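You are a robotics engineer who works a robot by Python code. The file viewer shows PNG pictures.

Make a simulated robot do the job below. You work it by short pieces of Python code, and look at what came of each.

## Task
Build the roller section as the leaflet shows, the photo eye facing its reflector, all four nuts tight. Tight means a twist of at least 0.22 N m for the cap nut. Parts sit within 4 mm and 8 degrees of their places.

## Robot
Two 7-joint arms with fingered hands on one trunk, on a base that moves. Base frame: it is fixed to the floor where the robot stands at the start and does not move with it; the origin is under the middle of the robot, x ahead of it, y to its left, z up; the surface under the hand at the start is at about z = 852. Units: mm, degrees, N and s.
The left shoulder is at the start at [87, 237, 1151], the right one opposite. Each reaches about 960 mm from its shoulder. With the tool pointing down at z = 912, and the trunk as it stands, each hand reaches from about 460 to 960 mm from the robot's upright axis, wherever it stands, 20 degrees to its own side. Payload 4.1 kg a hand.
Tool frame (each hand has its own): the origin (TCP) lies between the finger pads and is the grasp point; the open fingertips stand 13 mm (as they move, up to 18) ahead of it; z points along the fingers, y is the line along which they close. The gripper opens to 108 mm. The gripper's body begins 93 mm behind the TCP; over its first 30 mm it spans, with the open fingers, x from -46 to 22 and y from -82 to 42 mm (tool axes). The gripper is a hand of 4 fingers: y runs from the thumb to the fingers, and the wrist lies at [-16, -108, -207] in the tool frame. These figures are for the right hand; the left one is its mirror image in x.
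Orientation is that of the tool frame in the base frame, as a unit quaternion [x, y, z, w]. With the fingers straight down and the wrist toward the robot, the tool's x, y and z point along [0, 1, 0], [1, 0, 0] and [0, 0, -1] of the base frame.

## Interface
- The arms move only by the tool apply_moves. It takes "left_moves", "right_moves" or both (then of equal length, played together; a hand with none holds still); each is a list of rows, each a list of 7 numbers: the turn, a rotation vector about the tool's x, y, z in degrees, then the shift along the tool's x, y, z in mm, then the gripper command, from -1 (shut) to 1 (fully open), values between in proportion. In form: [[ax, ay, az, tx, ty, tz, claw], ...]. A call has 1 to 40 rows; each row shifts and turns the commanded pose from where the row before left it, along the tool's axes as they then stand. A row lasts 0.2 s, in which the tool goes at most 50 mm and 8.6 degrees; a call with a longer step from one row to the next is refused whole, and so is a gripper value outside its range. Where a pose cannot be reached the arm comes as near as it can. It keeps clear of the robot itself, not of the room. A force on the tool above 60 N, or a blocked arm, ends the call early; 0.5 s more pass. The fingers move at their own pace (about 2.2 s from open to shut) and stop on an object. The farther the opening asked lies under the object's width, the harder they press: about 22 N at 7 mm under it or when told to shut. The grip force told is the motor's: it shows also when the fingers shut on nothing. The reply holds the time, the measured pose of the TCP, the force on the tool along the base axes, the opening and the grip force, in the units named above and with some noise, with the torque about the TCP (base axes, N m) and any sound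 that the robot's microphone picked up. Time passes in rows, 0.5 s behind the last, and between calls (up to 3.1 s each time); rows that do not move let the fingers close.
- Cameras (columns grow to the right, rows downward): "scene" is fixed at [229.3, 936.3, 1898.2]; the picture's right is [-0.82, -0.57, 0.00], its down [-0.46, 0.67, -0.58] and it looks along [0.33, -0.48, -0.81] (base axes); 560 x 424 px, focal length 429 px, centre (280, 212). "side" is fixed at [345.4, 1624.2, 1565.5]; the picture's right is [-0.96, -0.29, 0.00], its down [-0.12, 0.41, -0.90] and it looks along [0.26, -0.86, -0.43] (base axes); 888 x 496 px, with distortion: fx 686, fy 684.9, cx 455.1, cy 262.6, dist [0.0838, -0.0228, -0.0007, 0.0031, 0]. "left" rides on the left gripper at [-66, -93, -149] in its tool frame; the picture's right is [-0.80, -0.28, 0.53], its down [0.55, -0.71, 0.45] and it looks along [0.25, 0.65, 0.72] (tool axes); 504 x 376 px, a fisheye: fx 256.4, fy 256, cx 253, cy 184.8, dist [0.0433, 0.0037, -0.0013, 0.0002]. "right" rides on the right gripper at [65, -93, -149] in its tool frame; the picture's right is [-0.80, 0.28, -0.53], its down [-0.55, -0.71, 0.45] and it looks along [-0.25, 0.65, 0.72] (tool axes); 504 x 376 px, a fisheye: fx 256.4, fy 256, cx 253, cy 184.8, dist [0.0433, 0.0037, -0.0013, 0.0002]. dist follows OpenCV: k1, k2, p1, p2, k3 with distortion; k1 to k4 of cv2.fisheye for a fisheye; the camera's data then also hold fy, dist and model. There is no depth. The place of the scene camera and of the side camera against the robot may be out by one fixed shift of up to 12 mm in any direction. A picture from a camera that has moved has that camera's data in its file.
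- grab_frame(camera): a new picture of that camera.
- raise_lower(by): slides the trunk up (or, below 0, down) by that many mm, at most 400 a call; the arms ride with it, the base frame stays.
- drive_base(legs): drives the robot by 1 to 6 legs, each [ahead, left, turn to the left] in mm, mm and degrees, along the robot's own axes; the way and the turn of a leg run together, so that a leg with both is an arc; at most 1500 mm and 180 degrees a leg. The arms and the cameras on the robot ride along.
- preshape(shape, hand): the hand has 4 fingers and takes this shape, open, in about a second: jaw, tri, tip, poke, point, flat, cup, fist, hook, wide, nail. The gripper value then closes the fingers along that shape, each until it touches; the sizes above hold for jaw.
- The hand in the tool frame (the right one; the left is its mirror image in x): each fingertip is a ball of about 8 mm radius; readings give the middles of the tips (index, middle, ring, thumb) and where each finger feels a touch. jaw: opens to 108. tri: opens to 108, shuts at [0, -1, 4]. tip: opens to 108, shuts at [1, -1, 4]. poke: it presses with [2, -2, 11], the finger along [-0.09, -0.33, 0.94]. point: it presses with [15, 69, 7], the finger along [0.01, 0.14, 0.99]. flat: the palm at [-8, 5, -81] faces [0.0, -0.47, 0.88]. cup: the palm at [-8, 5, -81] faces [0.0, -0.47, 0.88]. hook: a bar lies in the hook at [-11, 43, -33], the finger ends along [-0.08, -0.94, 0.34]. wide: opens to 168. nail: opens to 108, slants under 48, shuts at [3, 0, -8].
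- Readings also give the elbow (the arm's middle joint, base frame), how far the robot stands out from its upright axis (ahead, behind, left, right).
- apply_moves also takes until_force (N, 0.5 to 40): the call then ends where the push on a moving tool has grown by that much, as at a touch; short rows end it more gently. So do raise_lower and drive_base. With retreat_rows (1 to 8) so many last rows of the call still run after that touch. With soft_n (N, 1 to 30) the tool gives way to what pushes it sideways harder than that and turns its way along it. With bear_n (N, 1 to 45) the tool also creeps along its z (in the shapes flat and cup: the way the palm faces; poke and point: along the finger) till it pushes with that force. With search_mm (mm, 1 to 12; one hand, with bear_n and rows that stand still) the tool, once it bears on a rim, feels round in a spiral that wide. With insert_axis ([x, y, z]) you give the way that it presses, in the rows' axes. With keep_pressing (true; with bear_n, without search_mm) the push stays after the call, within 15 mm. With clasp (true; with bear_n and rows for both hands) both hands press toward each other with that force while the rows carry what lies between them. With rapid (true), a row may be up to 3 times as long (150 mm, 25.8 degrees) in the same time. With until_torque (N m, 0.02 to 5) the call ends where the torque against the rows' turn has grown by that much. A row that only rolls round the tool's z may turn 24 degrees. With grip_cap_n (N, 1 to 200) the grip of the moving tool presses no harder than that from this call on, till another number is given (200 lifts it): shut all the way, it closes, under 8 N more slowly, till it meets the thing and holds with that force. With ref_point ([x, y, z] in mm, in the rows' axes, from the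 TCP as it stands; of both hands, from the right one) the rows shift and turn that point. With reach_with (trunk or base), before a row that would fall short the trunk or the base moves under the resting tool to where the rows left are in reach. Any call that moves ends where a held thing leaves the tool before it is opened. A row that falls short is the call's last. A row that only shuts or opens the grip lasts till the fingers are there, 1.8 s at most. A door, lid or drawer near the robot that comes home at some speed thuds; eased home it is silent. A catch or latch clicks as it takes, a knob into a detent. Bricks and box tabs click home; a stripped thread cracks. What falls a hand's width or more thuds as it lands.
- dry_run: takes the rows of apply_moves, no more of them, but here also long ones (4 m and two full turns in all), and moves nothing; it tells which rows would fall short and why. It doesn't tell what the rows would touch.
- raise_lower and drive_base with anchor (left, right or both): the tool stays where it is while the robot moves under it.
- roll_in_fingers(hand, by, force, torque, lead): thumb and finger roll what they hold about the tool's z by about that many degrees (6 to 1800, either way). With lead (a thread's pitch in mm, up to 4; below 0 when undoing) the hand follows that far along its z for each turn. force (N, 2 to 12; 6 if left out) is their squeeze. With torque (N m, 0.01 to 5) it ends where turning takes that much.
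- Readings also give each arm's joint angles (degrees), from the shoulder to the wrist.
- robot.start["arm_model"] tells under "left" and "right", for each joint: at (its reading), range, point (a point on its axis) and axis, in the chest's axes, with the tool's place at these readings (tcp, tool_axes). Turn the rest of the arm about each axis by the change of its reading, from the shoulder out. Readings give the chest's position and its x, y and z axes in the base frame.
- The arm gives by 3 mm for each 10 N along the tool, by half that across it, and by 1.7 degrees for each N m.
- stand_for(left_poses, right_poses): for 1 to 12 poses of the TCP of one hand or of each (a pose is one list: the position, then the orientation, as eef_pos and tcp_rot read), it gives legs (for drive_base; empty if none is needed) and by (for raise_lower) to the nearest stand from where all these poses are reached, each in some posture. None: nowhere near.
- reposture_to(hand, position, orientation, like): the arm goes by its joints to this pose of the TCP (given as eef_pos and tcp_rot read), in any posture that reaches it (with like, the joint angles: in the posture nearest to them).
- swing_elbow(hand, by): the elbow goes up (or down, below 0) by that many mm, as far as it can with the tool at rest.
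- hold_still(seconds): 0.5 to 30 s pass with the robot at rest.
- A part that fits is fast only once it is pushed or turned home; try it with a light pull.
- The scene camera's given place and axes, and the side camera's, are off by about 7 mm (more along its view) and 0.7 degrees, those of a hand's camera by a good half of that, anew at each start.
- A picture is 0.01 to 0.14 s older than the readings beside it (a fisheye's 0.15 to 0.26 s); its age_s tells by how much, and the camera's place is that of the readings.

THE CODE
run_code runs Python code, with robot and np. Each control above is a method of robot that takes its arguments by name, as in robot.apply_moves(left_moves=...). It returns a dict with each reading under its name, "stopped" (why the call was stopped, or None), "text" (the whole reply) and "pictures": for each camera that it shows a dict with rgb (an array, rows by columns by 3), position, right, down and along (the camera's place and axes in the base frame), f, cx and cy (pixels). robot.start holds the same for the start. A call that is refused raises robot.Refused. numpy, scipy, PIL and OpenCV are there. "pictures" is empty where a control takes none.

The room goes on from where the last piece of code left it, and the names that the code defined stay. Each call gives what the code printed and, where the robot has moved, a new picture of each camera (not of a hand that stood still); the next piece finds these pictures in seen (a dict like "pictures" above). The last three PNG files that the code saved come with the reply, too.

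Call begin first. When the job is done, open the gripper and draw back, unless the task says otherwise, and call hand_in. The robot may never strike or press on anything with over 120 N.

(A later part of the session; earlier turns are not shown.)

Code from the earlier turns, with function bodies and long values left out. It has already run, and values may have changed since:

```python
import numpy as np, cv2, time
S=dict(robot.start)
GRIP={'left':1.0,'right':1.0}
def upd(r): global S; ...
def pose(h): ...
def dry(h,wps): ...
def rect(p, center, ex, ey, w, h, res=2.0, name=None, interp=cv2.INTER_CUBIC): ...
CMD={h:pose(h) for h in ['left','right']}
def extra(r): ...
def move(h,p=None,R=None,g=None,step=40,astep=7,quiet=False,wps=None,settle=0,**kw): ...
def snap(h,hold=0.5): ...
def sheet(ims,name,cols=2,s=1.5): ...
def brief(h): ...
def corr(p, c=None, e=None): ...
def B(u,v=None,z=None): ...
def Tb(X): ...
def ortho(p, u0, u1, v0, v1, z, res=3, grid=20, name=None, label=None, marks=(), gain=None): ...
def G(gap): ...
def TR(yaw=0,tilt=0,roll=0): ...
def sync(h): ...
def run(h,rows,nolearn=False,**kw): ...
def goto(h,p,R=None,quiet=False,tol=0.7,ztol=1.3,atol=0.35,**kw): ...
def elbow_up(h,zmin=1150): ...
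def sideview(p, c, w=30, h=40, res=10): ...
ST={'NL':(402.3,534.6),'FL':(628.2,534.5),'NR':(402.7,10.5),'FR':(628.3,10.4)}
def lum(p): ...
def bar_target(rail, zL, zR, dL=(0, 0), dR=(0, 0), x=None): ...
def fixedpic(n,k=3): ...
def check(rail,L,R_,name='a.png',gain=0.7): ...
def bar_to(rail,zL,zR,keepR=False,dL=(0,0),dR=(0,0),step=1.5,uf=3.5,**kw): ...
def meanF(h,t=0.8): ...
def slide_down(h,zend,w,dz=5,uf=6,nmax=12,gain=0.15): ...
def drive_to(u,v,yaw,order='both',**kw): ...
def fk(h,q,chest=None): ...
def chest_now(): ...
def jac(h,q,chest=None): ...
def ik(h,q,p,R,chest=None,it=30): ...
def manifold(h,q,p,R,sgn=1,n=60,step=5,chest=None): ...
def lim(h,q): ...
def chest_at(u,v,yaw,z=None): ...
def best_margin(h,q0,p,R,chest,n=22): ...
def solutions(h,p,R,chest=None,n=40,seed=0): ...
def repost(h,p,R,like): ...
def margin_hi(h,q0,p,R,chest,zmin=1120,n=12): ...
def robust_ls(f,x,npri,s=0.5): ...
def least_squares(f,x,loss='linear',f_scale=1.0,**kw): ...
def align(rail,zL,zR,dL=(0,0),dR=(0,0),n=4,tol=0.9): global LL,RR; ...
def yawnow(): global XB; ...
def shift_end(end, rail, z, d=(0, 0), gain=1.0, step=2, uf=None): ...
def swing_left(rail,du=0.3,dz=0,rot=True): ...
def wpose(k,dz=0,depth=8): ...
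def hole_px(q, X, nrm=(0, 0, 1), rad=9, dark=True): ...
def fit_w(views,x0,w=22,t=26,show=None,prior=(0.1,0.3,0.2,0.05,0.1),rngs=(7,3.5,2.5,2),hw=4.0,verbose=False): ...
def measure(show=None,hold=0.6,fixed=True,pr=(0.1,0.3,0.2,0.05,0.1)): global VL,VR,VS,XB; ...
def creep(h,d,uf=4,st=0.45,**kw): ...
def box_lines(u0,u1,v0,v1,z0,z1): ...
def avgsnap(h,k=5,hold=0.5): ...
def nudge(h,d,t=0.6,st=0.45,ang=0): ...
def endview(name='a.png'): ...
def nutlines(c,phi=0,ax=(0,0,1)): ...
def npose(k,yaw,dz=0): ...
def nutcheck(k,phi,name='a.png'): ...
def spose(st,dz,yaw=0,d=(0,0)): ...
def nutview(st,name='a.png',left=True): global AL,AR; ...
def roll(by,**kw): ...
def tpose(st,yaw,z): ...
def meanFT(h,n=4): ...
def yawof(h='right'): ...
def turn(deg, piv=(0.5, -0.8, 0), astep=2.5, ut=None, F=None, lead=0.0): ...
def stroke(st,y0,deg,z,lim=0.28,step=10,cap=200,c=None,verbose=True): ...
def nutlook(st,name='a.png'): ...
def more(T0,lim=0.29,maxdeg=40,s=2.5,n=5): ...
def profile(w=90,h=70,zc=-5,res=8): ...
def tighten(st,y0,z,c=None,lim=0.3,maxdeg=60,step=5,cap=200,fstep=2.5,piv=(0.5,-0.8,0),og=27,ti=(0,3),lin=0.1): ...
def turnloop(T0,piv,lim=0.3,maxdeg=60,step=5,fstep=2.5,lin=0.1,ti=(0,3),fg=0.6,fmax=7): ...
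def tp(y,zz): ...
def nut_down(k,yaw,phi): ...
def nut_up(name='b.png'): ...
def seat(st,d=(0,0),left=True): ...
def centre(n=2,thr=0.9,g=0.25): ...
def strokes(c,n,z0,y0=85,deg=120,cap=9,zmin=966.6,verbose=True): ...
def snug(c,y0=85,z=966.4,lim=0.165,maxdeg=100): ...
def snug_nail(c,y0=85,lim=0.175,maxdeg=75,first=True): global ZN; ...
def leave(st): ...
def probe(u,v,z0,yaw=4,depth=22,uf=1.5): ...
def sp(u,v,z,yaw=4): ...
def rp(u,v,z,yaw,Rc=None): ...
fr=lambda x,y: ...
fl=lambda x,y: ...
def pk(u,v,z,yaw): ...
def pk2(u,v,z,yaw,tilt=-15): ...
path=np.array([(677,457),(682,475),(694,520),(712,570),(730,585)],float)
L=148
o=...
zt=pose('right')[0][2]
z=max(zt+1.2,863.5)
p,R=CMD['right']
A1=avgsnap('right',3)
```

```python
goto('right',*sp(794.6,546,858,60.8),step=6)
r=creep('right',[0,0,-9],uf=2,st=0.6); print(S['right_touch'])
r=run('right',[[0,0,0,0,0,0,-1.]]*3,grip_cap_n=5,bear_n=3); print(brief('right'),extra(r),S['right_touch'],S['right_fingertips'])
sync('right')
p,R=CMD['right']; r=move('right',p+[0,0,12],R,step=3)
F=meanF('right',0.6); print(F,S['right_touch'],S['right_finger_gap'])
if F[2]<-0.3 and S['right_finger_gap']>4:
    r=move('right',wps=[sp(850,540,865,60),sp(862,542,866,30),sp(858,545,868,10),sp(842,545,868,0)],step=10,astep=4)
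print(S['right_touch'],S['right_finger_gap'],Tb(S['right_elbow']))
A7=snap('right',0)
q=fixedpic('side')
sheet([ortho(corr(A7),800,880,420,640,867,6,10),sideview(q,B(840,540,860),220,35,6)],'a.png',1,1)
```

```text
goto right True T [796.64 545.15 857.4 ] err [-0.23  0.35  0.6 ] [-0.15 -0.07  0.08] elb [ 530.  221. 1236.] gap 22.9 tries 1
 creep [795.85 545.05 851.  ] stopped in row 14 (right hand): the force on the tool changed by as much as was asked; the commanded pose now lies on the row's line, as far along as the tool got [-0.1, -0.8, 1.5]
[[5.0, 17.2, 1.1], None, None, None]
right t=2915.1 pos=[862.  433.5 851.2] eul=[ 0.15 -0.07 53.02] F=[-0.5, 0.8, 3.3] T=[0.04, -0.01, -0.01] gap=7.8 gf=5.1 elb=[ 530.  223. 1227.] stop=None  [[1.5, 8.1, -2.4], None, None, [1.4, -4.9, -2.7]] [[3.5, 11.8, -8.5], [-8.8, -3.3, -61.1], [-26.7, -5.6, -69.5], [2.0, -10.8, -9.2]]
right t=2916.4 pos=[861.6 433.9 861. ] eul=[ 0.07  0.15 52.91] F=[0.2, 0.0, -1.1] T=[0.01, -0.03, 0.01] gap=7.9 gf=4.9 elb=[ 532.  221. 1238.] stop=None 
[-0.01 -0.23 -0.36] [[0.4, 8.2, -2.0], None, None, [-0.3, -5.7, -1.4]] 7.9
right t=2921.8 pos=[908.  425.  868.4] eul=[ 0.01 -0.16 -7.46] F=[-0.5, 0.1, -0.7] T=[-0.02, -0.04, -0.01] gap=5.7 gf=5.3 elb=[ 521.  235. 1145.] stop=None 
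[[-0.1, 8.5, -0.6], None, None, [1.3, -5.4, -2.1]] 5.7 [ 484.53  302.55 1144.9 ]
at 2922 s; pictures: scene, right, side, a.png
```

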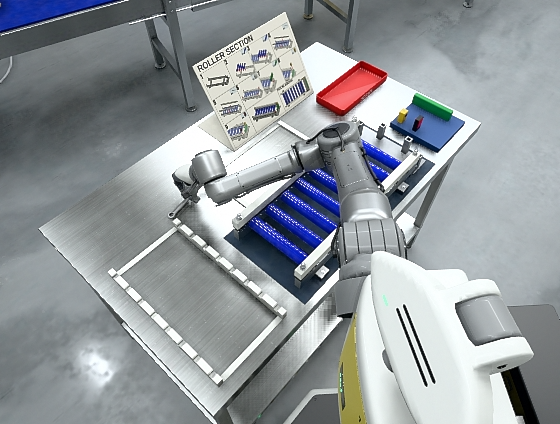

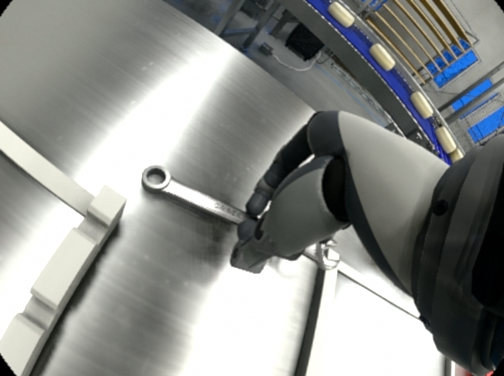

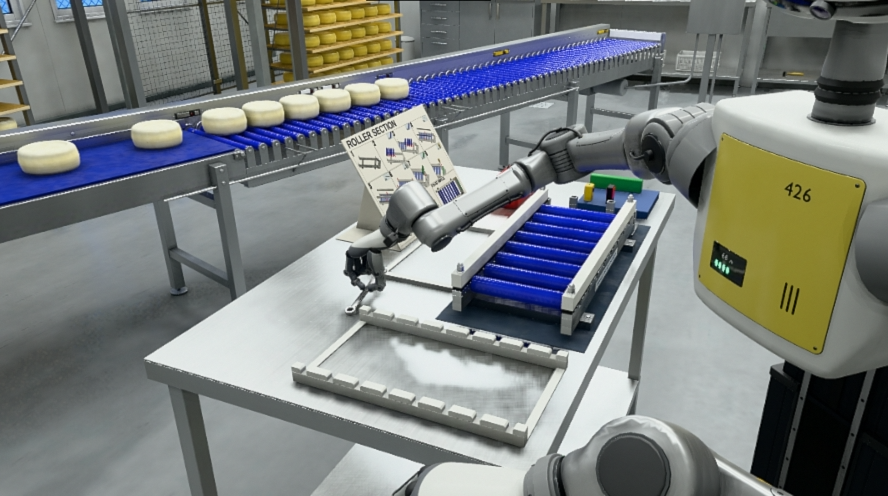

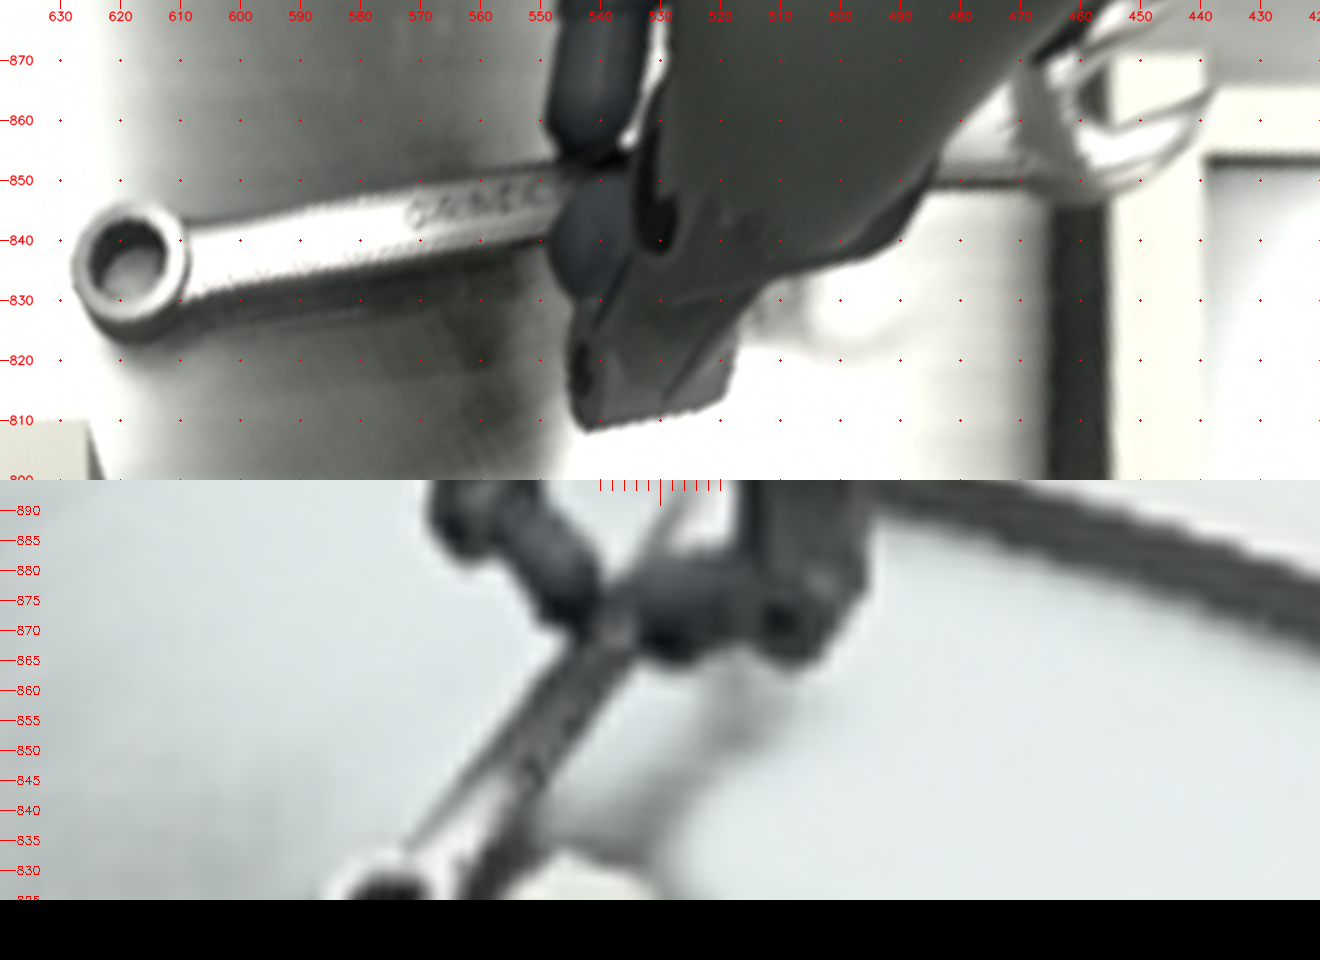

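```python
r=move('right',wps=[sp(828,520,868,0),sp(822,486,868,0)],step=8)
print(Tb(pose('right')[0]))
r=creep('right',[0,0,-12],uf=1.2,st=0.7); print(meanF('right',0.5),S['right_touch'],S['right_finger_gap'])
run('right',[[0,0,0,0,0,0,float(G(24))]]*3,grip_cap_n=5)
p,R=CMD['right']; move('right',p+[0,0,45],R,step=8)
upd(robot.preshape(shape='tri',hand='right')); GRIP['right']=1
run('right',[[0,0,0,0,0,0,float(G(24))]]*4)
elbow_up('right',1220)
move('right',B(822,486,890),TR(0,0),step=6)
A7=avgsnap('right',3); print(S['right_fingertips'],S['right_joint angles'])
q=fixedpic('side')
sheet([ortho(corr(A7),790,870,380,600,862,6,10),sideview(q,B(822,486,860),220,35,6)],'a.png',1,1); print(Tb(corr(A7)['position']))
```

```text
right t=2924.1 pos=[879.8 369.7 867.8] eul=[ 0.    0.   -7.87] F=[-0.1, -0.8, -0.7] T=[0.01, -0.01, -0.02] gap=4.4 gf=4.5 elb=[ 483.  205. 1169.] stop=None 
[822.33 484.25 867.8 ]
 creep [822.28 485.35 861.9 ] stopped in row 13 (right hand): the force on the tool changed by as much as was asked; the commanded pose now lies on the row's line, as far along as the tool got [0.3, 0.4, 0.5]
[ 0.41 -0.48  0.67] [[0.8, 8.0, -1.4], None, None, [-0.6, -4.7, -0.6]] 4.5
right t=2931.0 pos=[880.  370.8 905.1] eul=[ 0.    0.   -7.87] F=[0.5, 0.3, -0.7] T=[-0.01, 0.01, 0.0] gap=22.7 gf=0.0 elb=[ 484.  200. 1193.] stop=None 
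elbow 1194.7 -> [496.7, 201.7, 1240.6] 
right t=2936.5 pos=[880.5 370.6 889.4] eul=[-0.16 -0.01 -7.38] F=[-0.4, 0.6, 0.5] T=[-0.03, 0.01, 0.02] gap=23.1 gf=0.0 elb=[ 500.  201. 1229.] stop=None 
[[8.5, 19.0, 4.6], [-9.6, 20.2, 4.6], [-27.2, -8.9, -60.6], [-0.4, -19.9, 3.1]] [-29.1, 85.6, -3.7, 105.6, 35.4, -45.2, 80.7]
[ 719.23  546.35 1044.89]
at 2937 s; pictures: scene, right, side, a.png
```

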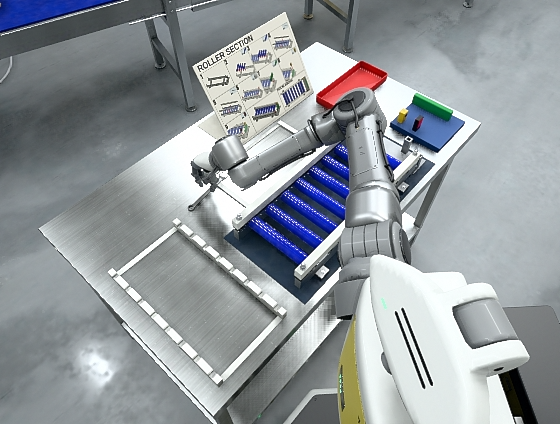

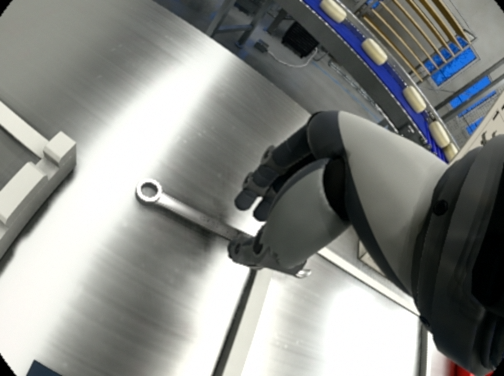

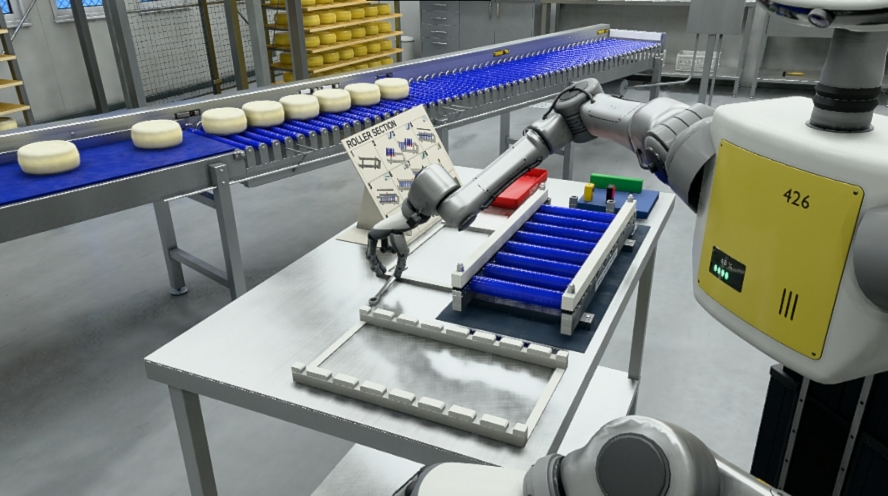

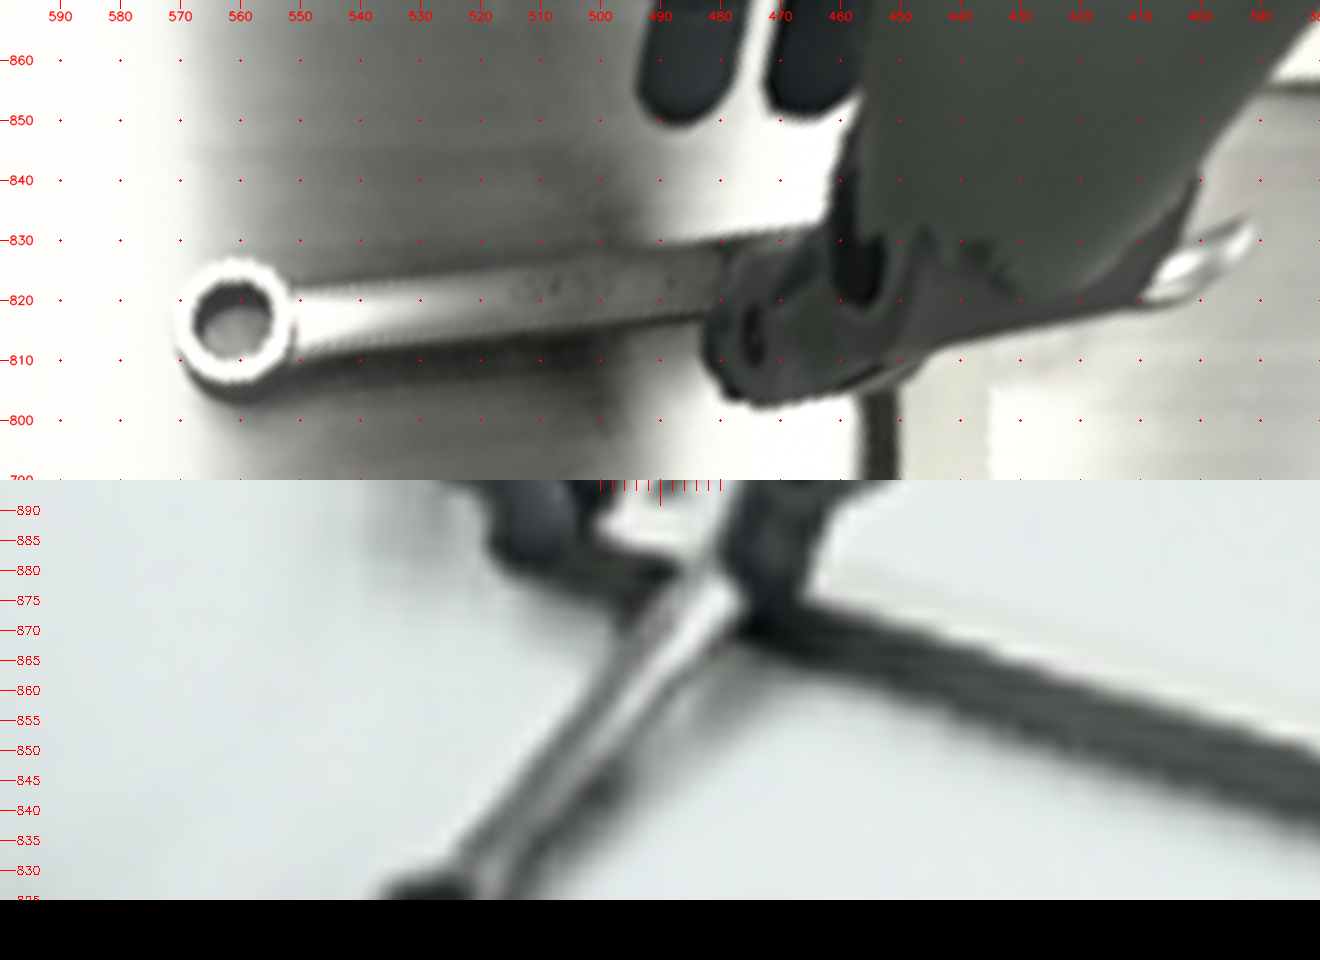

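```python
Rg=TR(3.7,0,-4.6)
goto('right',B(822.3,490.5,876),Rg,step=5)
r=creep('right',[0,0,-15],uf=1.8,st=0.7); print(S['right_touch'],meanF('right',0.5))
nudge('right',(0,0,1.3))
r=run('right',[[0,0,0,0,0,0,-1.]]*4,grip_cap_n=10); print(brief('right'),extra(r),S['right_touch'],S['right_fingertips'])
def toolview(a,z=0,res=8,x0=40,x1=100,y0=-22,y1=22):
    # view in tool frame: plane z; picture left=+x, up=+y
    p,R=a['tp'] ; c=p+R.apply([(x0+x1)/2,(y0+y1)/2,z])
    im=rect(corr(a),c,R.apply([-1,0,0]),R.apply([0,-1,0]),x1-x0,y1-y0,res).copy()
    for x in range(int(np.ceil(x0/10)*10),x1,10):
        for y in range(int(np.ceil(y0/10)*10),y1,10): cv2.circle(im,(int((x1-x)*res),int((y1-y)*res)),1,(255,0,0),-1)
        cv2.putText(im,str(x),(int((x1-x)*res)-8,12),0,0.4,(255,0,0),1)
    for y in range(int(np.ceil(y0/10)*10),y1,10): cv2.putText(im,str(y),(2,int((y1-y)*res)+4),0,0.4,(255,0,0),1)
    return im
def rs():
    a=snap('right',0); a['tp']=pose('right'); return a
L=[rs()]
p,R=CMD['right']; r=move('right',p+[0,0,6],R,step=2)
for i in range(7):
    L.append(rs()); F=meanF('right',4.0)
    print(round(S['time']),F,[S['right_touch'][k] for k in (0,1,3)],[S['right_fingertips'][k] for k in (0,1,3)],S['right_finger_gap'],S['right_grip_force'])
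    if S['right_finger_gap']<5: break
L.append(rs())
sheet([toolview(a,0,8) for a in L],'a.png',3,1)
```

```text
goto right True T [822.35 490.81 876.4 ] err [-0.09 -0.3  -0.4 ] [-0.14  0.09  0.21] elb [ 508.  209. 1217.] gap 23.1 tries 1
 creep [822.41 491.12 864.2 ] stopped in row 19 (right hand): the force on the tool changed by as much as was asked; the commanded pose now lies on the row's line, as far along as the tool got [0.3, -0.8, 1.8]
[[14.6, 20.8, 12.6], None, None, None] [ 0.15 -0.32  0.75]
 nudge (0, 0, 1.3) [822.78 491.37 865.  ] F [ 0.25  0.23 -0.14] [-0.01, 0.01, 0.0]
right t=2947.5 pos=[881.2 376.7 864.9] eul=[-4.46  0.08 -4.3 ] F=[-0.7, -0.3, 0.0] T=[-0.01, -0.01, -0.02] gap=9.8 gf=9.6 elb=[ 510.  210. 1202.] stop=None  [[10.6, 4.7, 3.6], [-9.2, 5.3, 2.9], None, [0.6, -8.1, 1.9]] [[9.3, 10.7, 4.8], [-9.1, 10.3, 4.0], [-27.3, -6.3, -69.9], [0.3, -14.2, 2.9]]
right t=2948.6 pos=[881.3 374.8 871.8] eul=[-4.45 -0.09 -4.29] F=[-0.8, 0.1, -0.4] T=[0.02, 0.02, 0.01] gap=9.8 gf=10.1 elb=[ 510.  210. 1212.] stop=None 
2953 [-0.09  0.01 -0.74] [[10.3, 5.1, 4.8], [-9.4, 5.0, 4.6], [0.8, -8.0, 2.8]] [[9.3, 10.7, 4.8], [-9.1, 10.3, 4.0], [0.3, -14.2, 2.9]] 9.8 9.5
2957 [ 0.11 -0.06 -0.89] [[8.5, 5.5, 4.4], [-8.8, 4.4, 4.7], [0.4, -7.8, 2.4]] [[10.4, 10.1, 3.8], [-9.1, 10.3, 4.0], [0.0, -14.6, 3.0]] 9.7 10.5
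2961 [ 0.05  0.08 -0.9 ] [[10.6, 5.3, 3.9], [-9.5, 5.5, 3.6], [-0.2, -7.8, 2.9]] [[10.4, 10.1, 3.8], [-9.1, 10.3, 4.0], [0.0, -14.6, 3.0]] 9.1 9.3
2965 [-0.17  0.02 -0.62] [[10.2, 5.0, 4.1], [-8.5, 4.7, 3.7], [-0.3, -9.5, 2.5]] [[9.6, 11.2, 4.4], [-9.8, 9.6, 3.8], [0.0, -14.6, 3.0]] 9.8 9.6
2969 [ 0.05 -0.14 -0.79] [[9.7, 5.2, 3.9], [-9.1, 5.5, 3.7], [0.0, -9.2, 2.8]] [[10.0, 10.0, 3.9], [-9.3, 9.3, 4.6], [0.0, -14.6, 3.0]] 10.5 10.2
2973 [-0.1   0.04 -0.73] [[10.3, 4.8, 4.6], [-9.0, 4.3, 4.1], [-0.6, -9.2, 2.9]] [[10.0, 10.0, 3.9], [-9.3, 9.3, 4.6], [0.0, -14.6, 3.0]] 10.6 9.7
2977 [ 0.04  0.07 -0.78] [[9.6, 6.2, 5.2], [-8.7, 3.7, 3.2], [0.2, -9.0, 2.8]] [[10.0, 10.0, 3.9], [-9.3, 9.3, 4.6], [0.0, -14.6, 3.0]] 10.5 9.8
at 2977 s; pictures: scene, right, side, a.png
```

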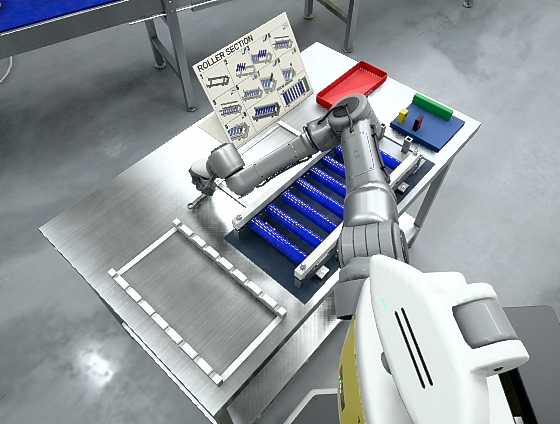

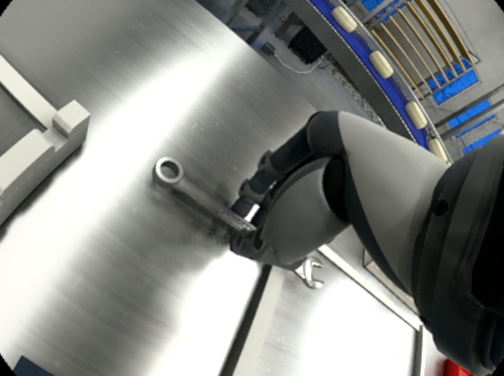

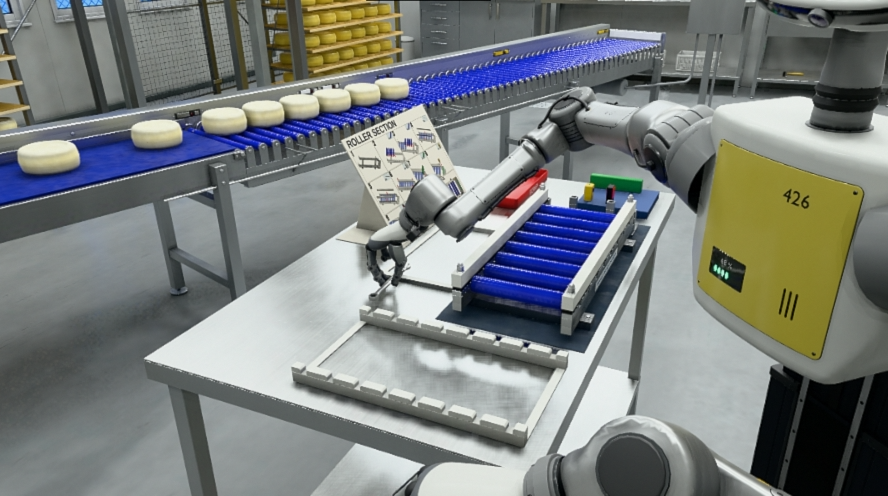

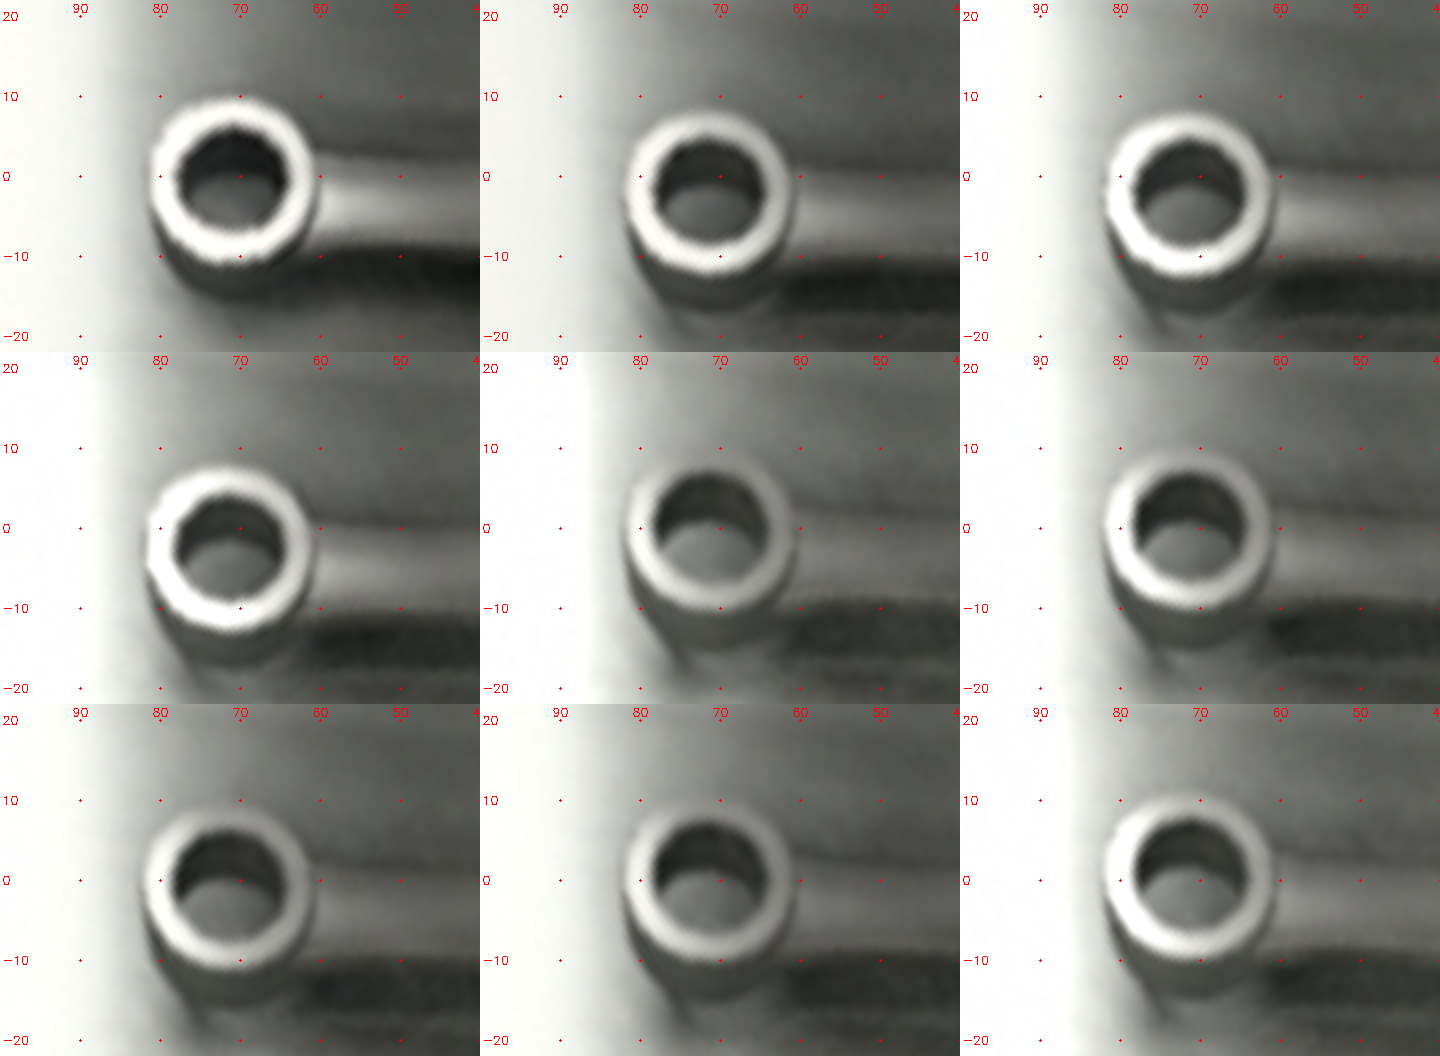

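```python
L=[rs()]
p0,R0=CMD['right']
for k in range(3):
    move('right',wps=[(p0+B(-10,5,8),TR(25,0,-2)),(p0+B(-25,0,8),TR(0,0,0)),(p0+B(0,0,4),R0)],step=8,astep=5,quiet=True)
    L.append(rs()); print(round(S['time']),[S['right_touch'][k] for k in (0,1,3)],[S['right_fingertips'][k] for k in (0,1,3)],S['right_finger_gap'],S['right_grip_force'])
    if S['right_finger_gap']<7: break
move('right',p0,R0,step=2,quiet=True); L.append(rs())
r=creep('right',[0,0,-9],uf=1.3,st=0.6); print(meanF('right',0.5),S['right_touch']); L.append(rs())
run('right',[[0,0,0,0,0,0,float(G(24))]]*3)
p,R=CMD['right']; move('right',p+[0,0,30],R,step=6)
sheet([toolview(a,0,8) for a in L],'a.png',3,1)
```

```text
2980 [[9.7, 5.3, 3.5], [-9.1, 4.6, 3.5], [-0.3, -9.0, 3.1]] [[9.4, 10.7, 4.6], [-9.9, 10.3, 4.0], [0.0, -14.6, 3.0]] 10.0 9.8
2984 [[9.7, 5.3, 4.3], [-10.4, 3.9, 4.0], [0.4, -8.5, 2.4]] [[9.4, 10.7, 4.6], [-9.9, 10.3, 4.0], [0.0, -14.6, 3.0]] 10.3 10.3
2987 [[10.2, 4.8, 3.9], [-9.3, 5.5, 4.6], [0.3, -9.3, 3.0]] [[9.9, 11.6, 4.9], [-9.9, 10.3, 4.0], [0.0, -14.6, 3.0]] 9.6 9.8
 creep [821.12 490.24 865.8 ] stopped in row 14 (right hand): the force on the tool changed by as much as was asked; the commanded pose now lies on the row's line, as far along as the tool got [-0.1, 0.0, -0.7]
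[ 0.05 -0.18 -0.41] [[8.5, 5.4, 4.0], [-8.6, 4.0, 2.9], None, [0.6, -9.1, 3.5]]
right t=2995.0 pos=[879.4 376.  896. ] eul=[-4.37 -0.16 -4.21] F=[0.3, 0.2, 0.2] T=[-0.01, 0.01, 0.02] gap=24.1 gf=0.1 elb=[ 504.  202. 1226.] stop=None
at 2995 s; pictures: scene, right, side, a.png
```

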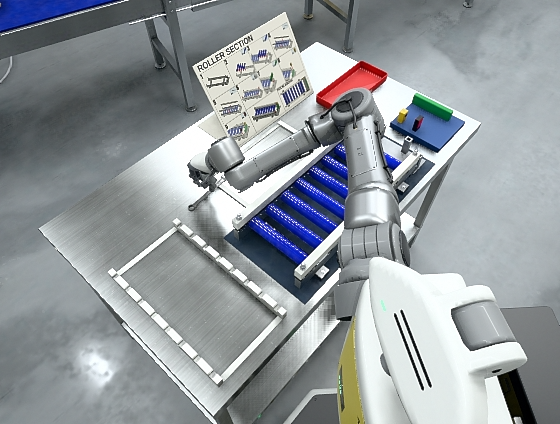

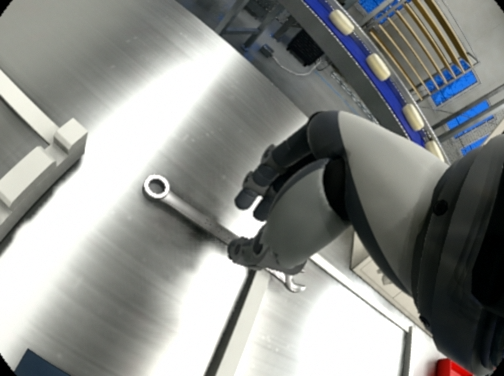

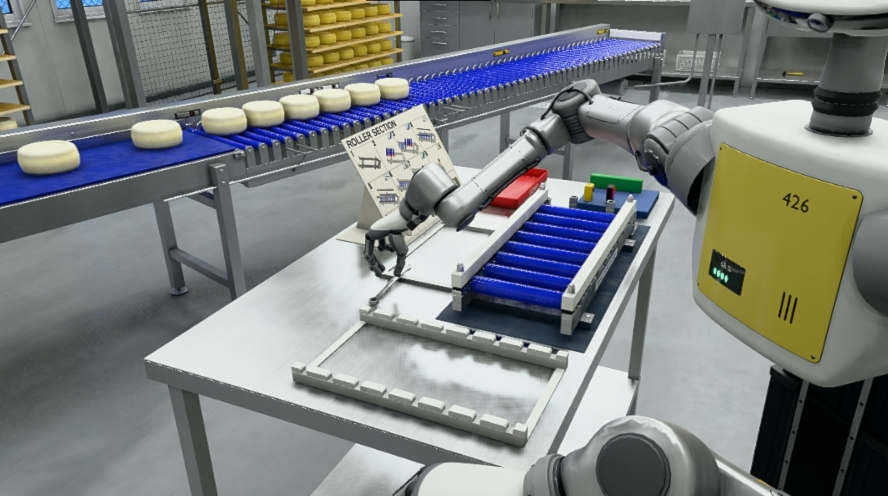

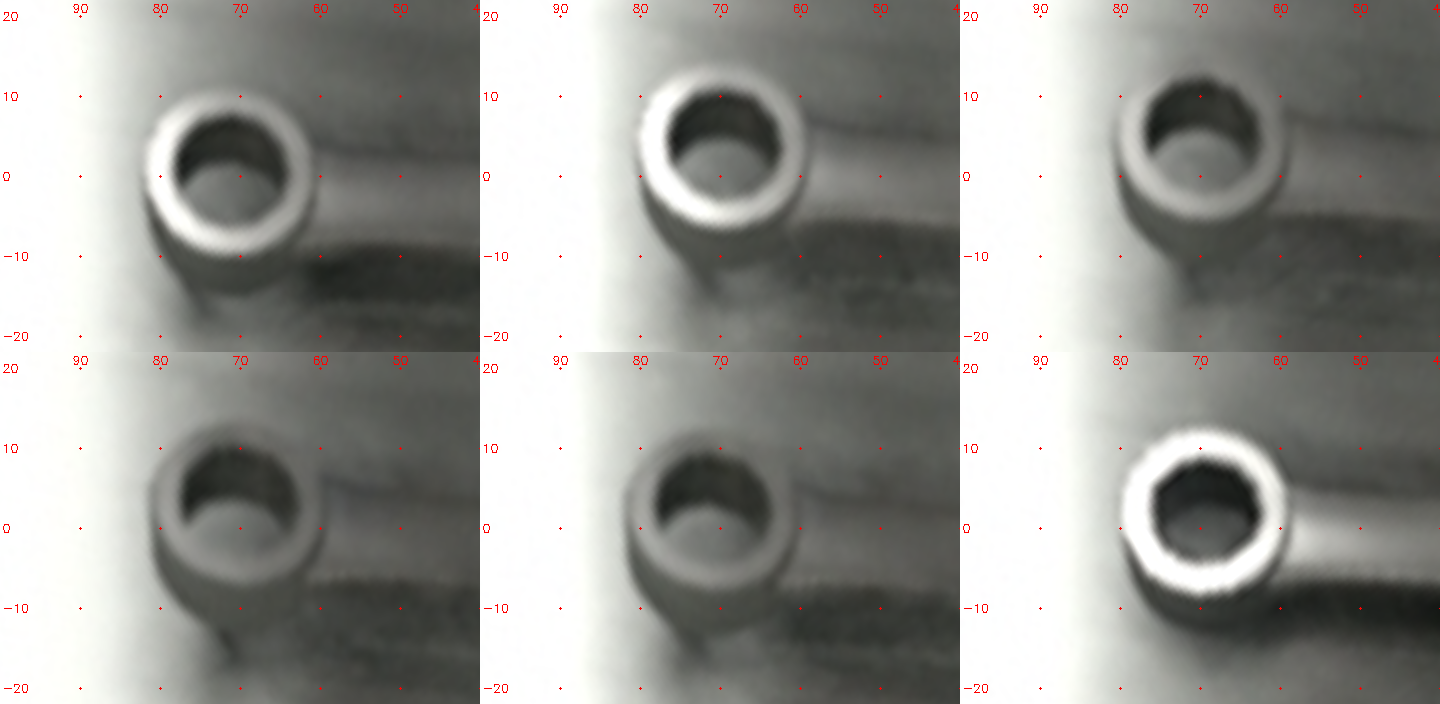

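```python
RC=np.array([71.,0,3.5])
def rp(c,z,yaw): R=TR(yaw,0); return B(c[0],c[1],z)-R.apply(RC),R     # z: ring mid-height
qg=[47,59,-56,100,60,-60,20]; ql0=S['left_joint angles']
def mm(h,q0,p,R,ch,zmin=1120):
    m=margin_hi(h,q0,p,R,ch,zmin=zmin,n=8); return m[0]
for st in ((0,715,0),(0,715,15),(0,650,15),(0,760,15),(-30,715,20),(0,680,25)):
    ch=chest_at(*st,1290)
    print(st,'pick',mm('right',qg,B(822,490,865),TR(4,0,-4.6),ch),'FL',[mm('right',qg,*rp(ST['FL'],960,y),ch) for y in (105,85,55,25,0)],'NL',[mm('right',qg,*rp(ST['NL'],960,y),ch) for y in (105,85,55,25)],'obs',mm('left',[84,37,-115,75,62,30,31],B(731,694,1015),TR(-70,-35),ch),mm('left',[84,37,-115,75,62,30,31],B(505,694,1015),TR(-70,-35),ch))
```

```text
(0, 715, 0) pick 59 FL [44, 55, 48, 34, 26] NL [20, 14, 6, -1] obs 56 22
(0, 715, 15) pick 64 FL [46, 51, 36, 25, 17] NL [10, 6, 0, -6] obs 39 32
(0, 650, 15) pick 64 FL [49, 49, 35, 23, 16] NL [9, 4, -1, -9] obs 45 29
(0, 760, 15) pick 65 FL [44, 53, 39, 27, 19] NL [12, 9, 2, None] obs 35 34
(-30, 715, 20) pick 67 FL [44, 54, 40, 27, 20] NL [13, 9, 3, -2] obs None 40
(0, 680, 25) pick 56 FL [49, 43, 30, 19, 12] NL [5, 1, None, -8] obs 21 38
at 2995 s; pictures: none, as the robot has not moved
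```

```python
p,R=CMD['right']; move('right',p+[0,0,130],TR(10,0),step=20)
wps=[(B(740,700,1050),TR(25,0)),(B(660,860,1050),TR(40,0))]
move('right',wps=wps,step=30,astep=5); print(S['right_joint angles'])
upd(robot.raise_lower(by=float(1290-S['chest position'][2]))); sync('left'); sync('right')
drive_to(-3,715,0)
move('left',B(731,694,1015),TR(-70,-35),step=25)
Rg=TR(3.7,0,-4.6)
move('right',B(800,490,1030),TR(3.7,0),step=25)
move('right',B(821,490.5,890),Rg,step=15); print(S['right_joint angles'],Tb(S['right_elbow']))
A7=avgsnap('right',3); AL=avgsnap('left',3,0)
sheet([ortho(corr(A7),790,870,380,600,862,6,10),sideview(corr(AL),B(*ST['FL'],960),45,18,14)],'a.png',1,1); print(Tb(corr(AL)['position']))
```

```text
right t=2996.8 pos=[ 880.7  375.6 1025.1] eul=[-0.24  0.09  2.27] F=[0.7, 0.0, 0.2] T=[-0.01, 0.04, -0.02] gap=24.1 gf=0.1 elb=[ 475.  186. 1284.] stop=None 
right t=3000.0 pos=[ 767.1  765.6 1050.7] eul=[-0.16  0.04 32.1 ] F=[0.3, 0.1, -0.7] T=[-0.01, 0.02, 0.01] gap=24.1 gf=0.0 elb=[ 611.  426. 1462.] stop=None 
[-52.7, 139.3, 28.2, 127.2, 40.8, -35.0, 105.4]
base [ -3.93 716.43] 0.1 None 
left t=3006.7 pos=[ 818.9  587.7 1015.2] eul=[  0.02 -35.01 -77.84] F=[0.4, 0.1, -0.5] T=[-0.01, -0.03, -0.03] gap=0.1 gf=0.0 elb=[ 588. 1011. 1310.] stop=None 
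right t=3008.7 pos=[ 687.   322.4 1068.6] eul=[  0.01  -0.16 -10.14] F=[0.8, -0.1, 0.1] T=[-0.01, 0.05, 0.01] gap=24.1 gf=0.1 elb=[ 320.  191. 1466.] stop=None right hand out of reach, approached as far as the arm can: row 4 (row 4: joint 1, 2 at its end (1 is at the shoulder); short by 19.0 mm and 1.0 degrees)
right t=3009.1 pos=[ 685.8  322.9 1065.8] eul=[  0.01  -0.16 -10.14] F=[0.5, 0.2, -0.7] T=[0.0, 0.0, -0.01] gap=24.1 gf=0.1 elb=[ 320.  190. 1465.] stop=None right hand out of reach, approached as far as the arm can: row 1 (row 1: joint 1, 2 at its end (1 is at the shoulder); short by 12.0 mm and 0.0 degrees)
[-66.4, 146.1, 42.5, 115.3, 46.0, -33.7, 99.4] [ 291.99  230.91 1465.  ]
[ 617.88  812.87 1080.83]
at 3010 s; pictures: scene, right, left, side, a.png
```

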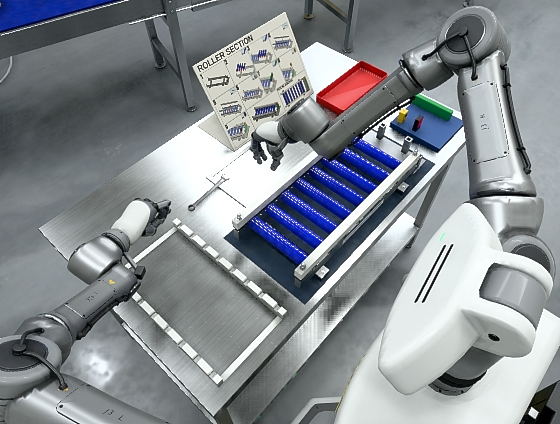

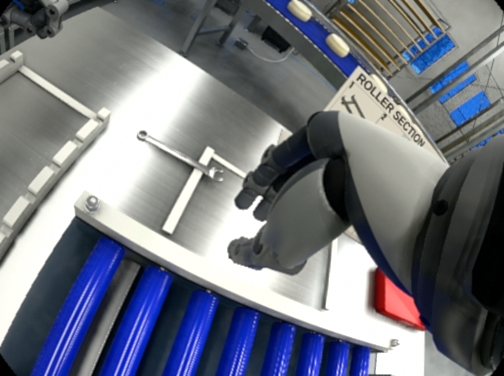

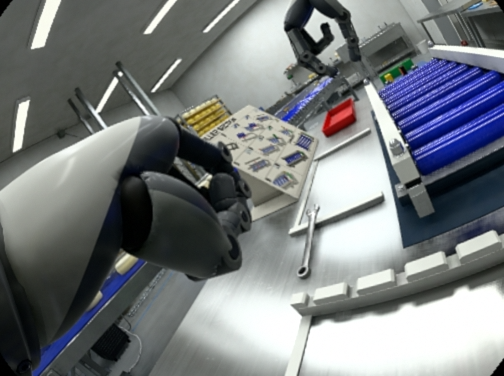

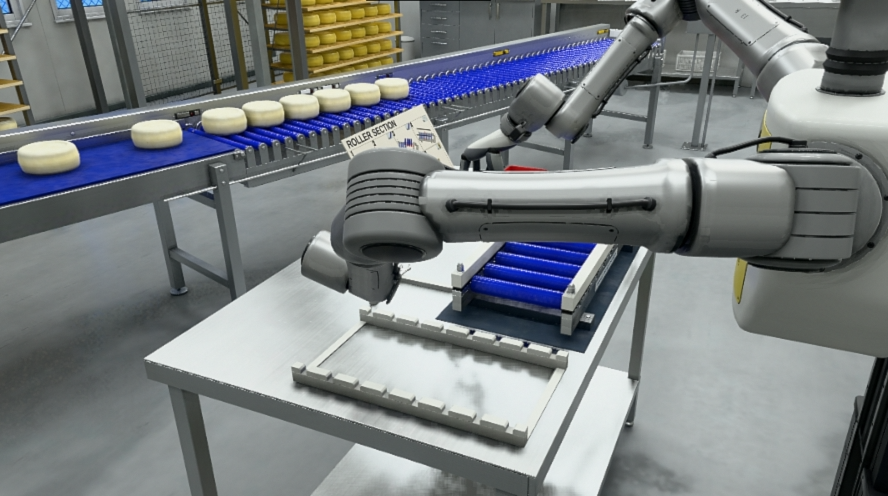

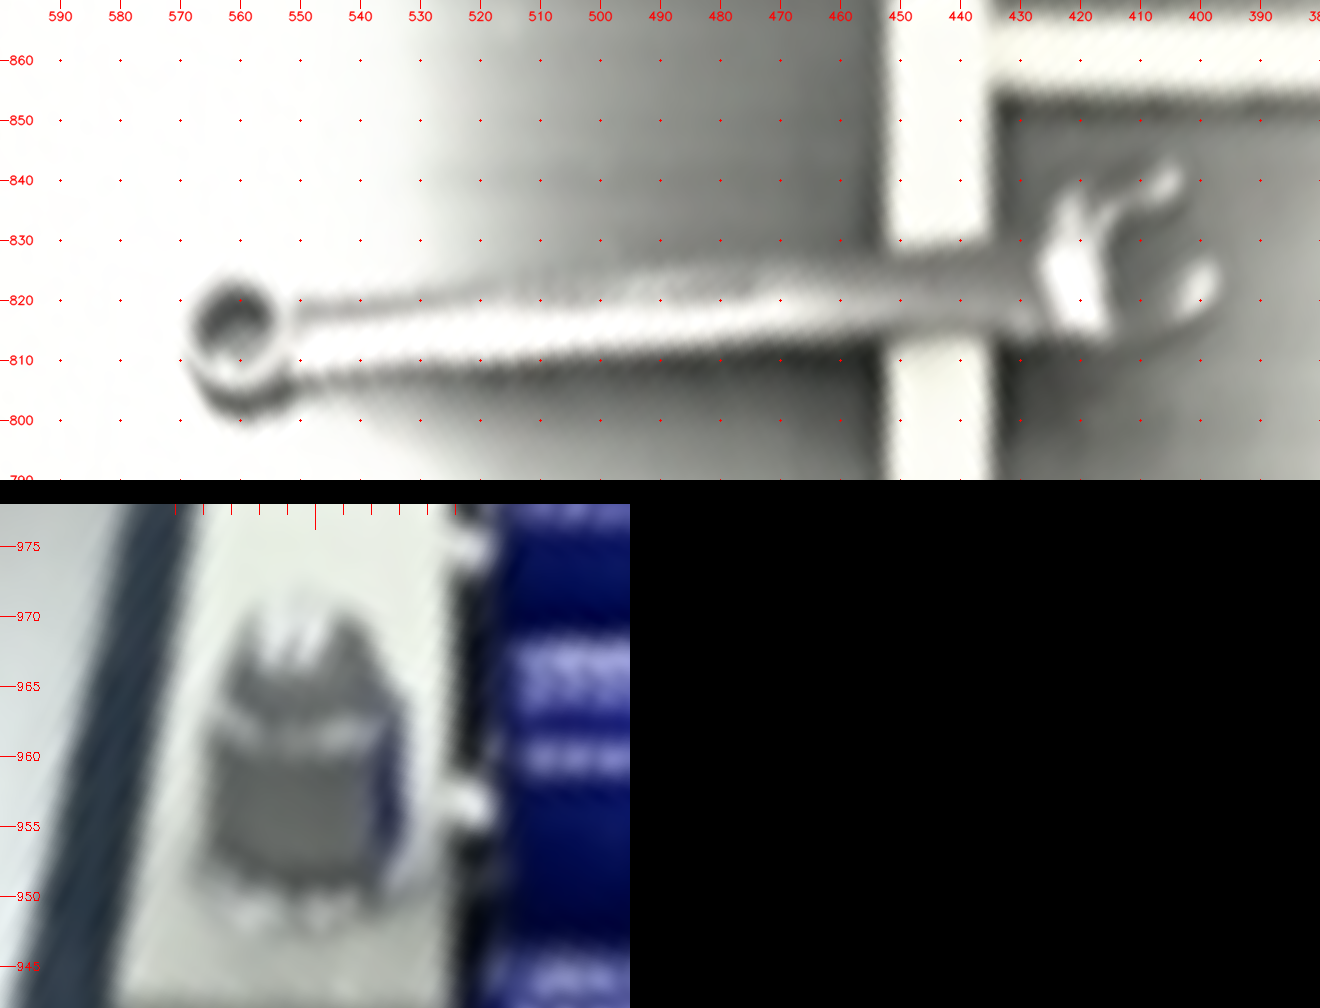

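```python
sync('right')
def safe_repost(h,pt,Rt,qh,zmin=1200,test=None,go=True):
    qa=np.array(S[h+'_joint angles']); m=margin_hi(h,qh,pt,Rt,chest_now(),zmin=zmin); print(m)
    if m[0] is None: return False
    qb=np.array(m[1],float); P=[]
    for s in np.linspace(0,1,9):
        p,R,pts,_=fk(h,qa+(qb-qa)*s); P.append(np.r_[Tb(p),Tb(pts[3]),Tb(pts[5])])
    P=np.array(P); print(P.round())
    if go and (test is None or test(P)): return repost(h,pt,Rt,[float(x) for x in qb])
    return False
safe_repost('right',B(620,420,1090),TR(0,0),[47,59,-56,117,37,-74,68],test=lambda P:P[:,2].min()>1040 and P[:,0].max()<790 and P[:,1].max()<520)
```

```text
(19, [43, 65, -39, 125, 48, -83, 61], [287, 164, 1203])
[[ 631.  409. 1068.  292.  229. 1465.  521.  397. 1274.]
 [ 633.  290. 1144.  225.  192. 1490.  499.  323. 1333.]
 [ 606.  197. 1190.  161.  156. 1483.  466.  260. 1367.]
 [ 572.  137. 1197.  113.  125. 1446.  435.  214. 1371.]
 [ 551.  118. 1171.   92.  103. 1388.  421.  192. 1351.]
 [ 553.  144. 1131.  103.   92. 1323.  428.  199. 1320.]
 [ 574.  209. 1095.  144.   97. 1263.  454.  238. 1294.]
 [ 601.  306. 1079.  208.  120. 1220.  487.  309. 1283.]
 [ 618.  420. 1085.  286.  163. 1202.  512.  404. 1293.]]
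right t=3013.6 pos=[ 671.2  331.9 1090.1] eul=[-0.1   0.24 -7.7 ] F=[0.0, 0.0, 0.0] T=[-0.03, 0.01, 0.01] gap=24.1 gf=0.1 elb=[ 302.  126. 1202.] stop=None [41.9, 64.7, -37.0, 125.9, 47.6, -84.1, 60.3]
at 3014 s; pictures: scene, right, side
```

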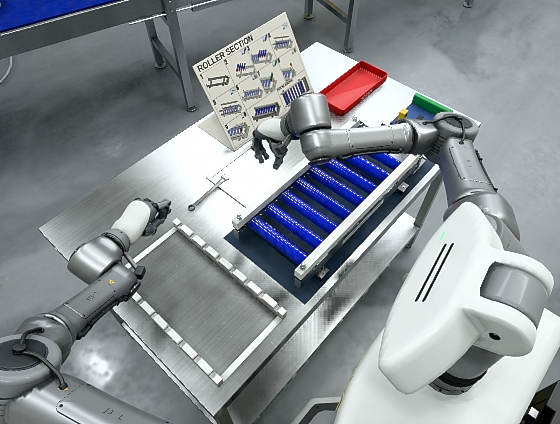

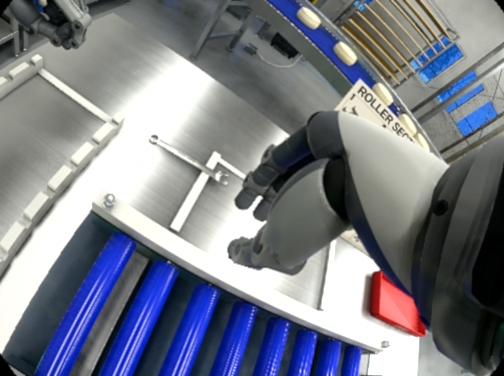

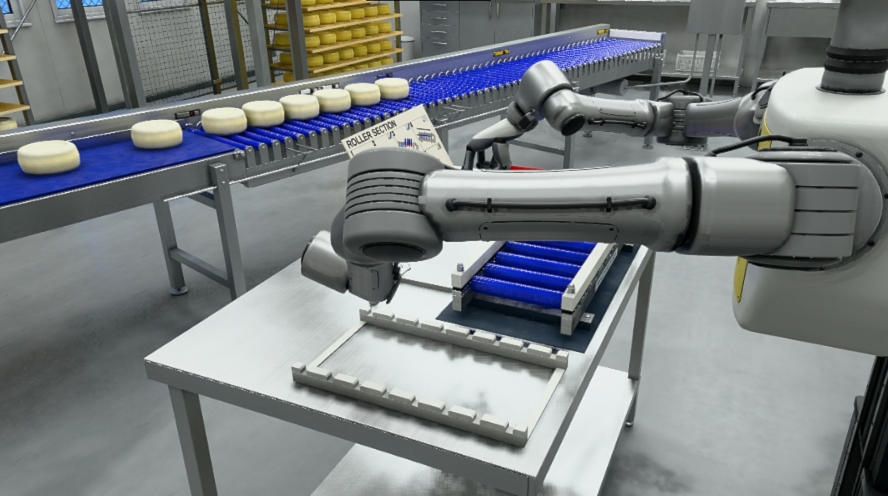

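```python
def mv(h,p=None,R=None,wps=None,**kw):
    w=wps or [(p,R)]; t=dry(h,w)
    if not t.startswith('every'): raise RuntimeError(t[:300])
    r=move(h,wps=w,**kw)
    if 'out of reach' in r['text']: sync(h); raise RuntimeError('reach: '+extra(r))
    return r
mv('right',wps=[(B(800,490,1030),TR(3.7,0)),(B(820,490.5,885),Rg)],step=20); print(S['right_joint angles'],Tb(S['right_elbow']))
c=ST['FL']
print(dry('right',[(B(820,490.5,866),Rg),(B(790,510,900),TR(30,0)),(B(750,530,985),TR(70,0)),rp(c,980,95),rp(c,960,95),rp(c,960,65),rp(c,960,30)]))
A7=avgsnap('right',3)
ortho(corr(A7),790,850,460,590,862,10,10,name='a.png');
```

```text
right t=3017.9 pos=[879.1 379.  885.6] eul=[-4.38 -0.15 -3.89] F=[0.6, 0.1, 0.8] T=[0.0, -0.01, 0.02] gap=24.1 gf=0.1 elb=[ 442.  287. 1119.] stop=None 
[53.0, 32.4, -55.3, 67.2, 33.3, -56.5, 43.8] [ 399.61  343.24 1118.7 ]
every row is in reach
right fingertips at the last pose, as now bent (base frame): [[736.0, 396.0, 959.0], [743.0, 379.0, 960.0], [724.0, 352.0, 1024.0], [702.0, 371.0, 961.0]]
at 3018 s; pictures: scene, right, side, a.png
```

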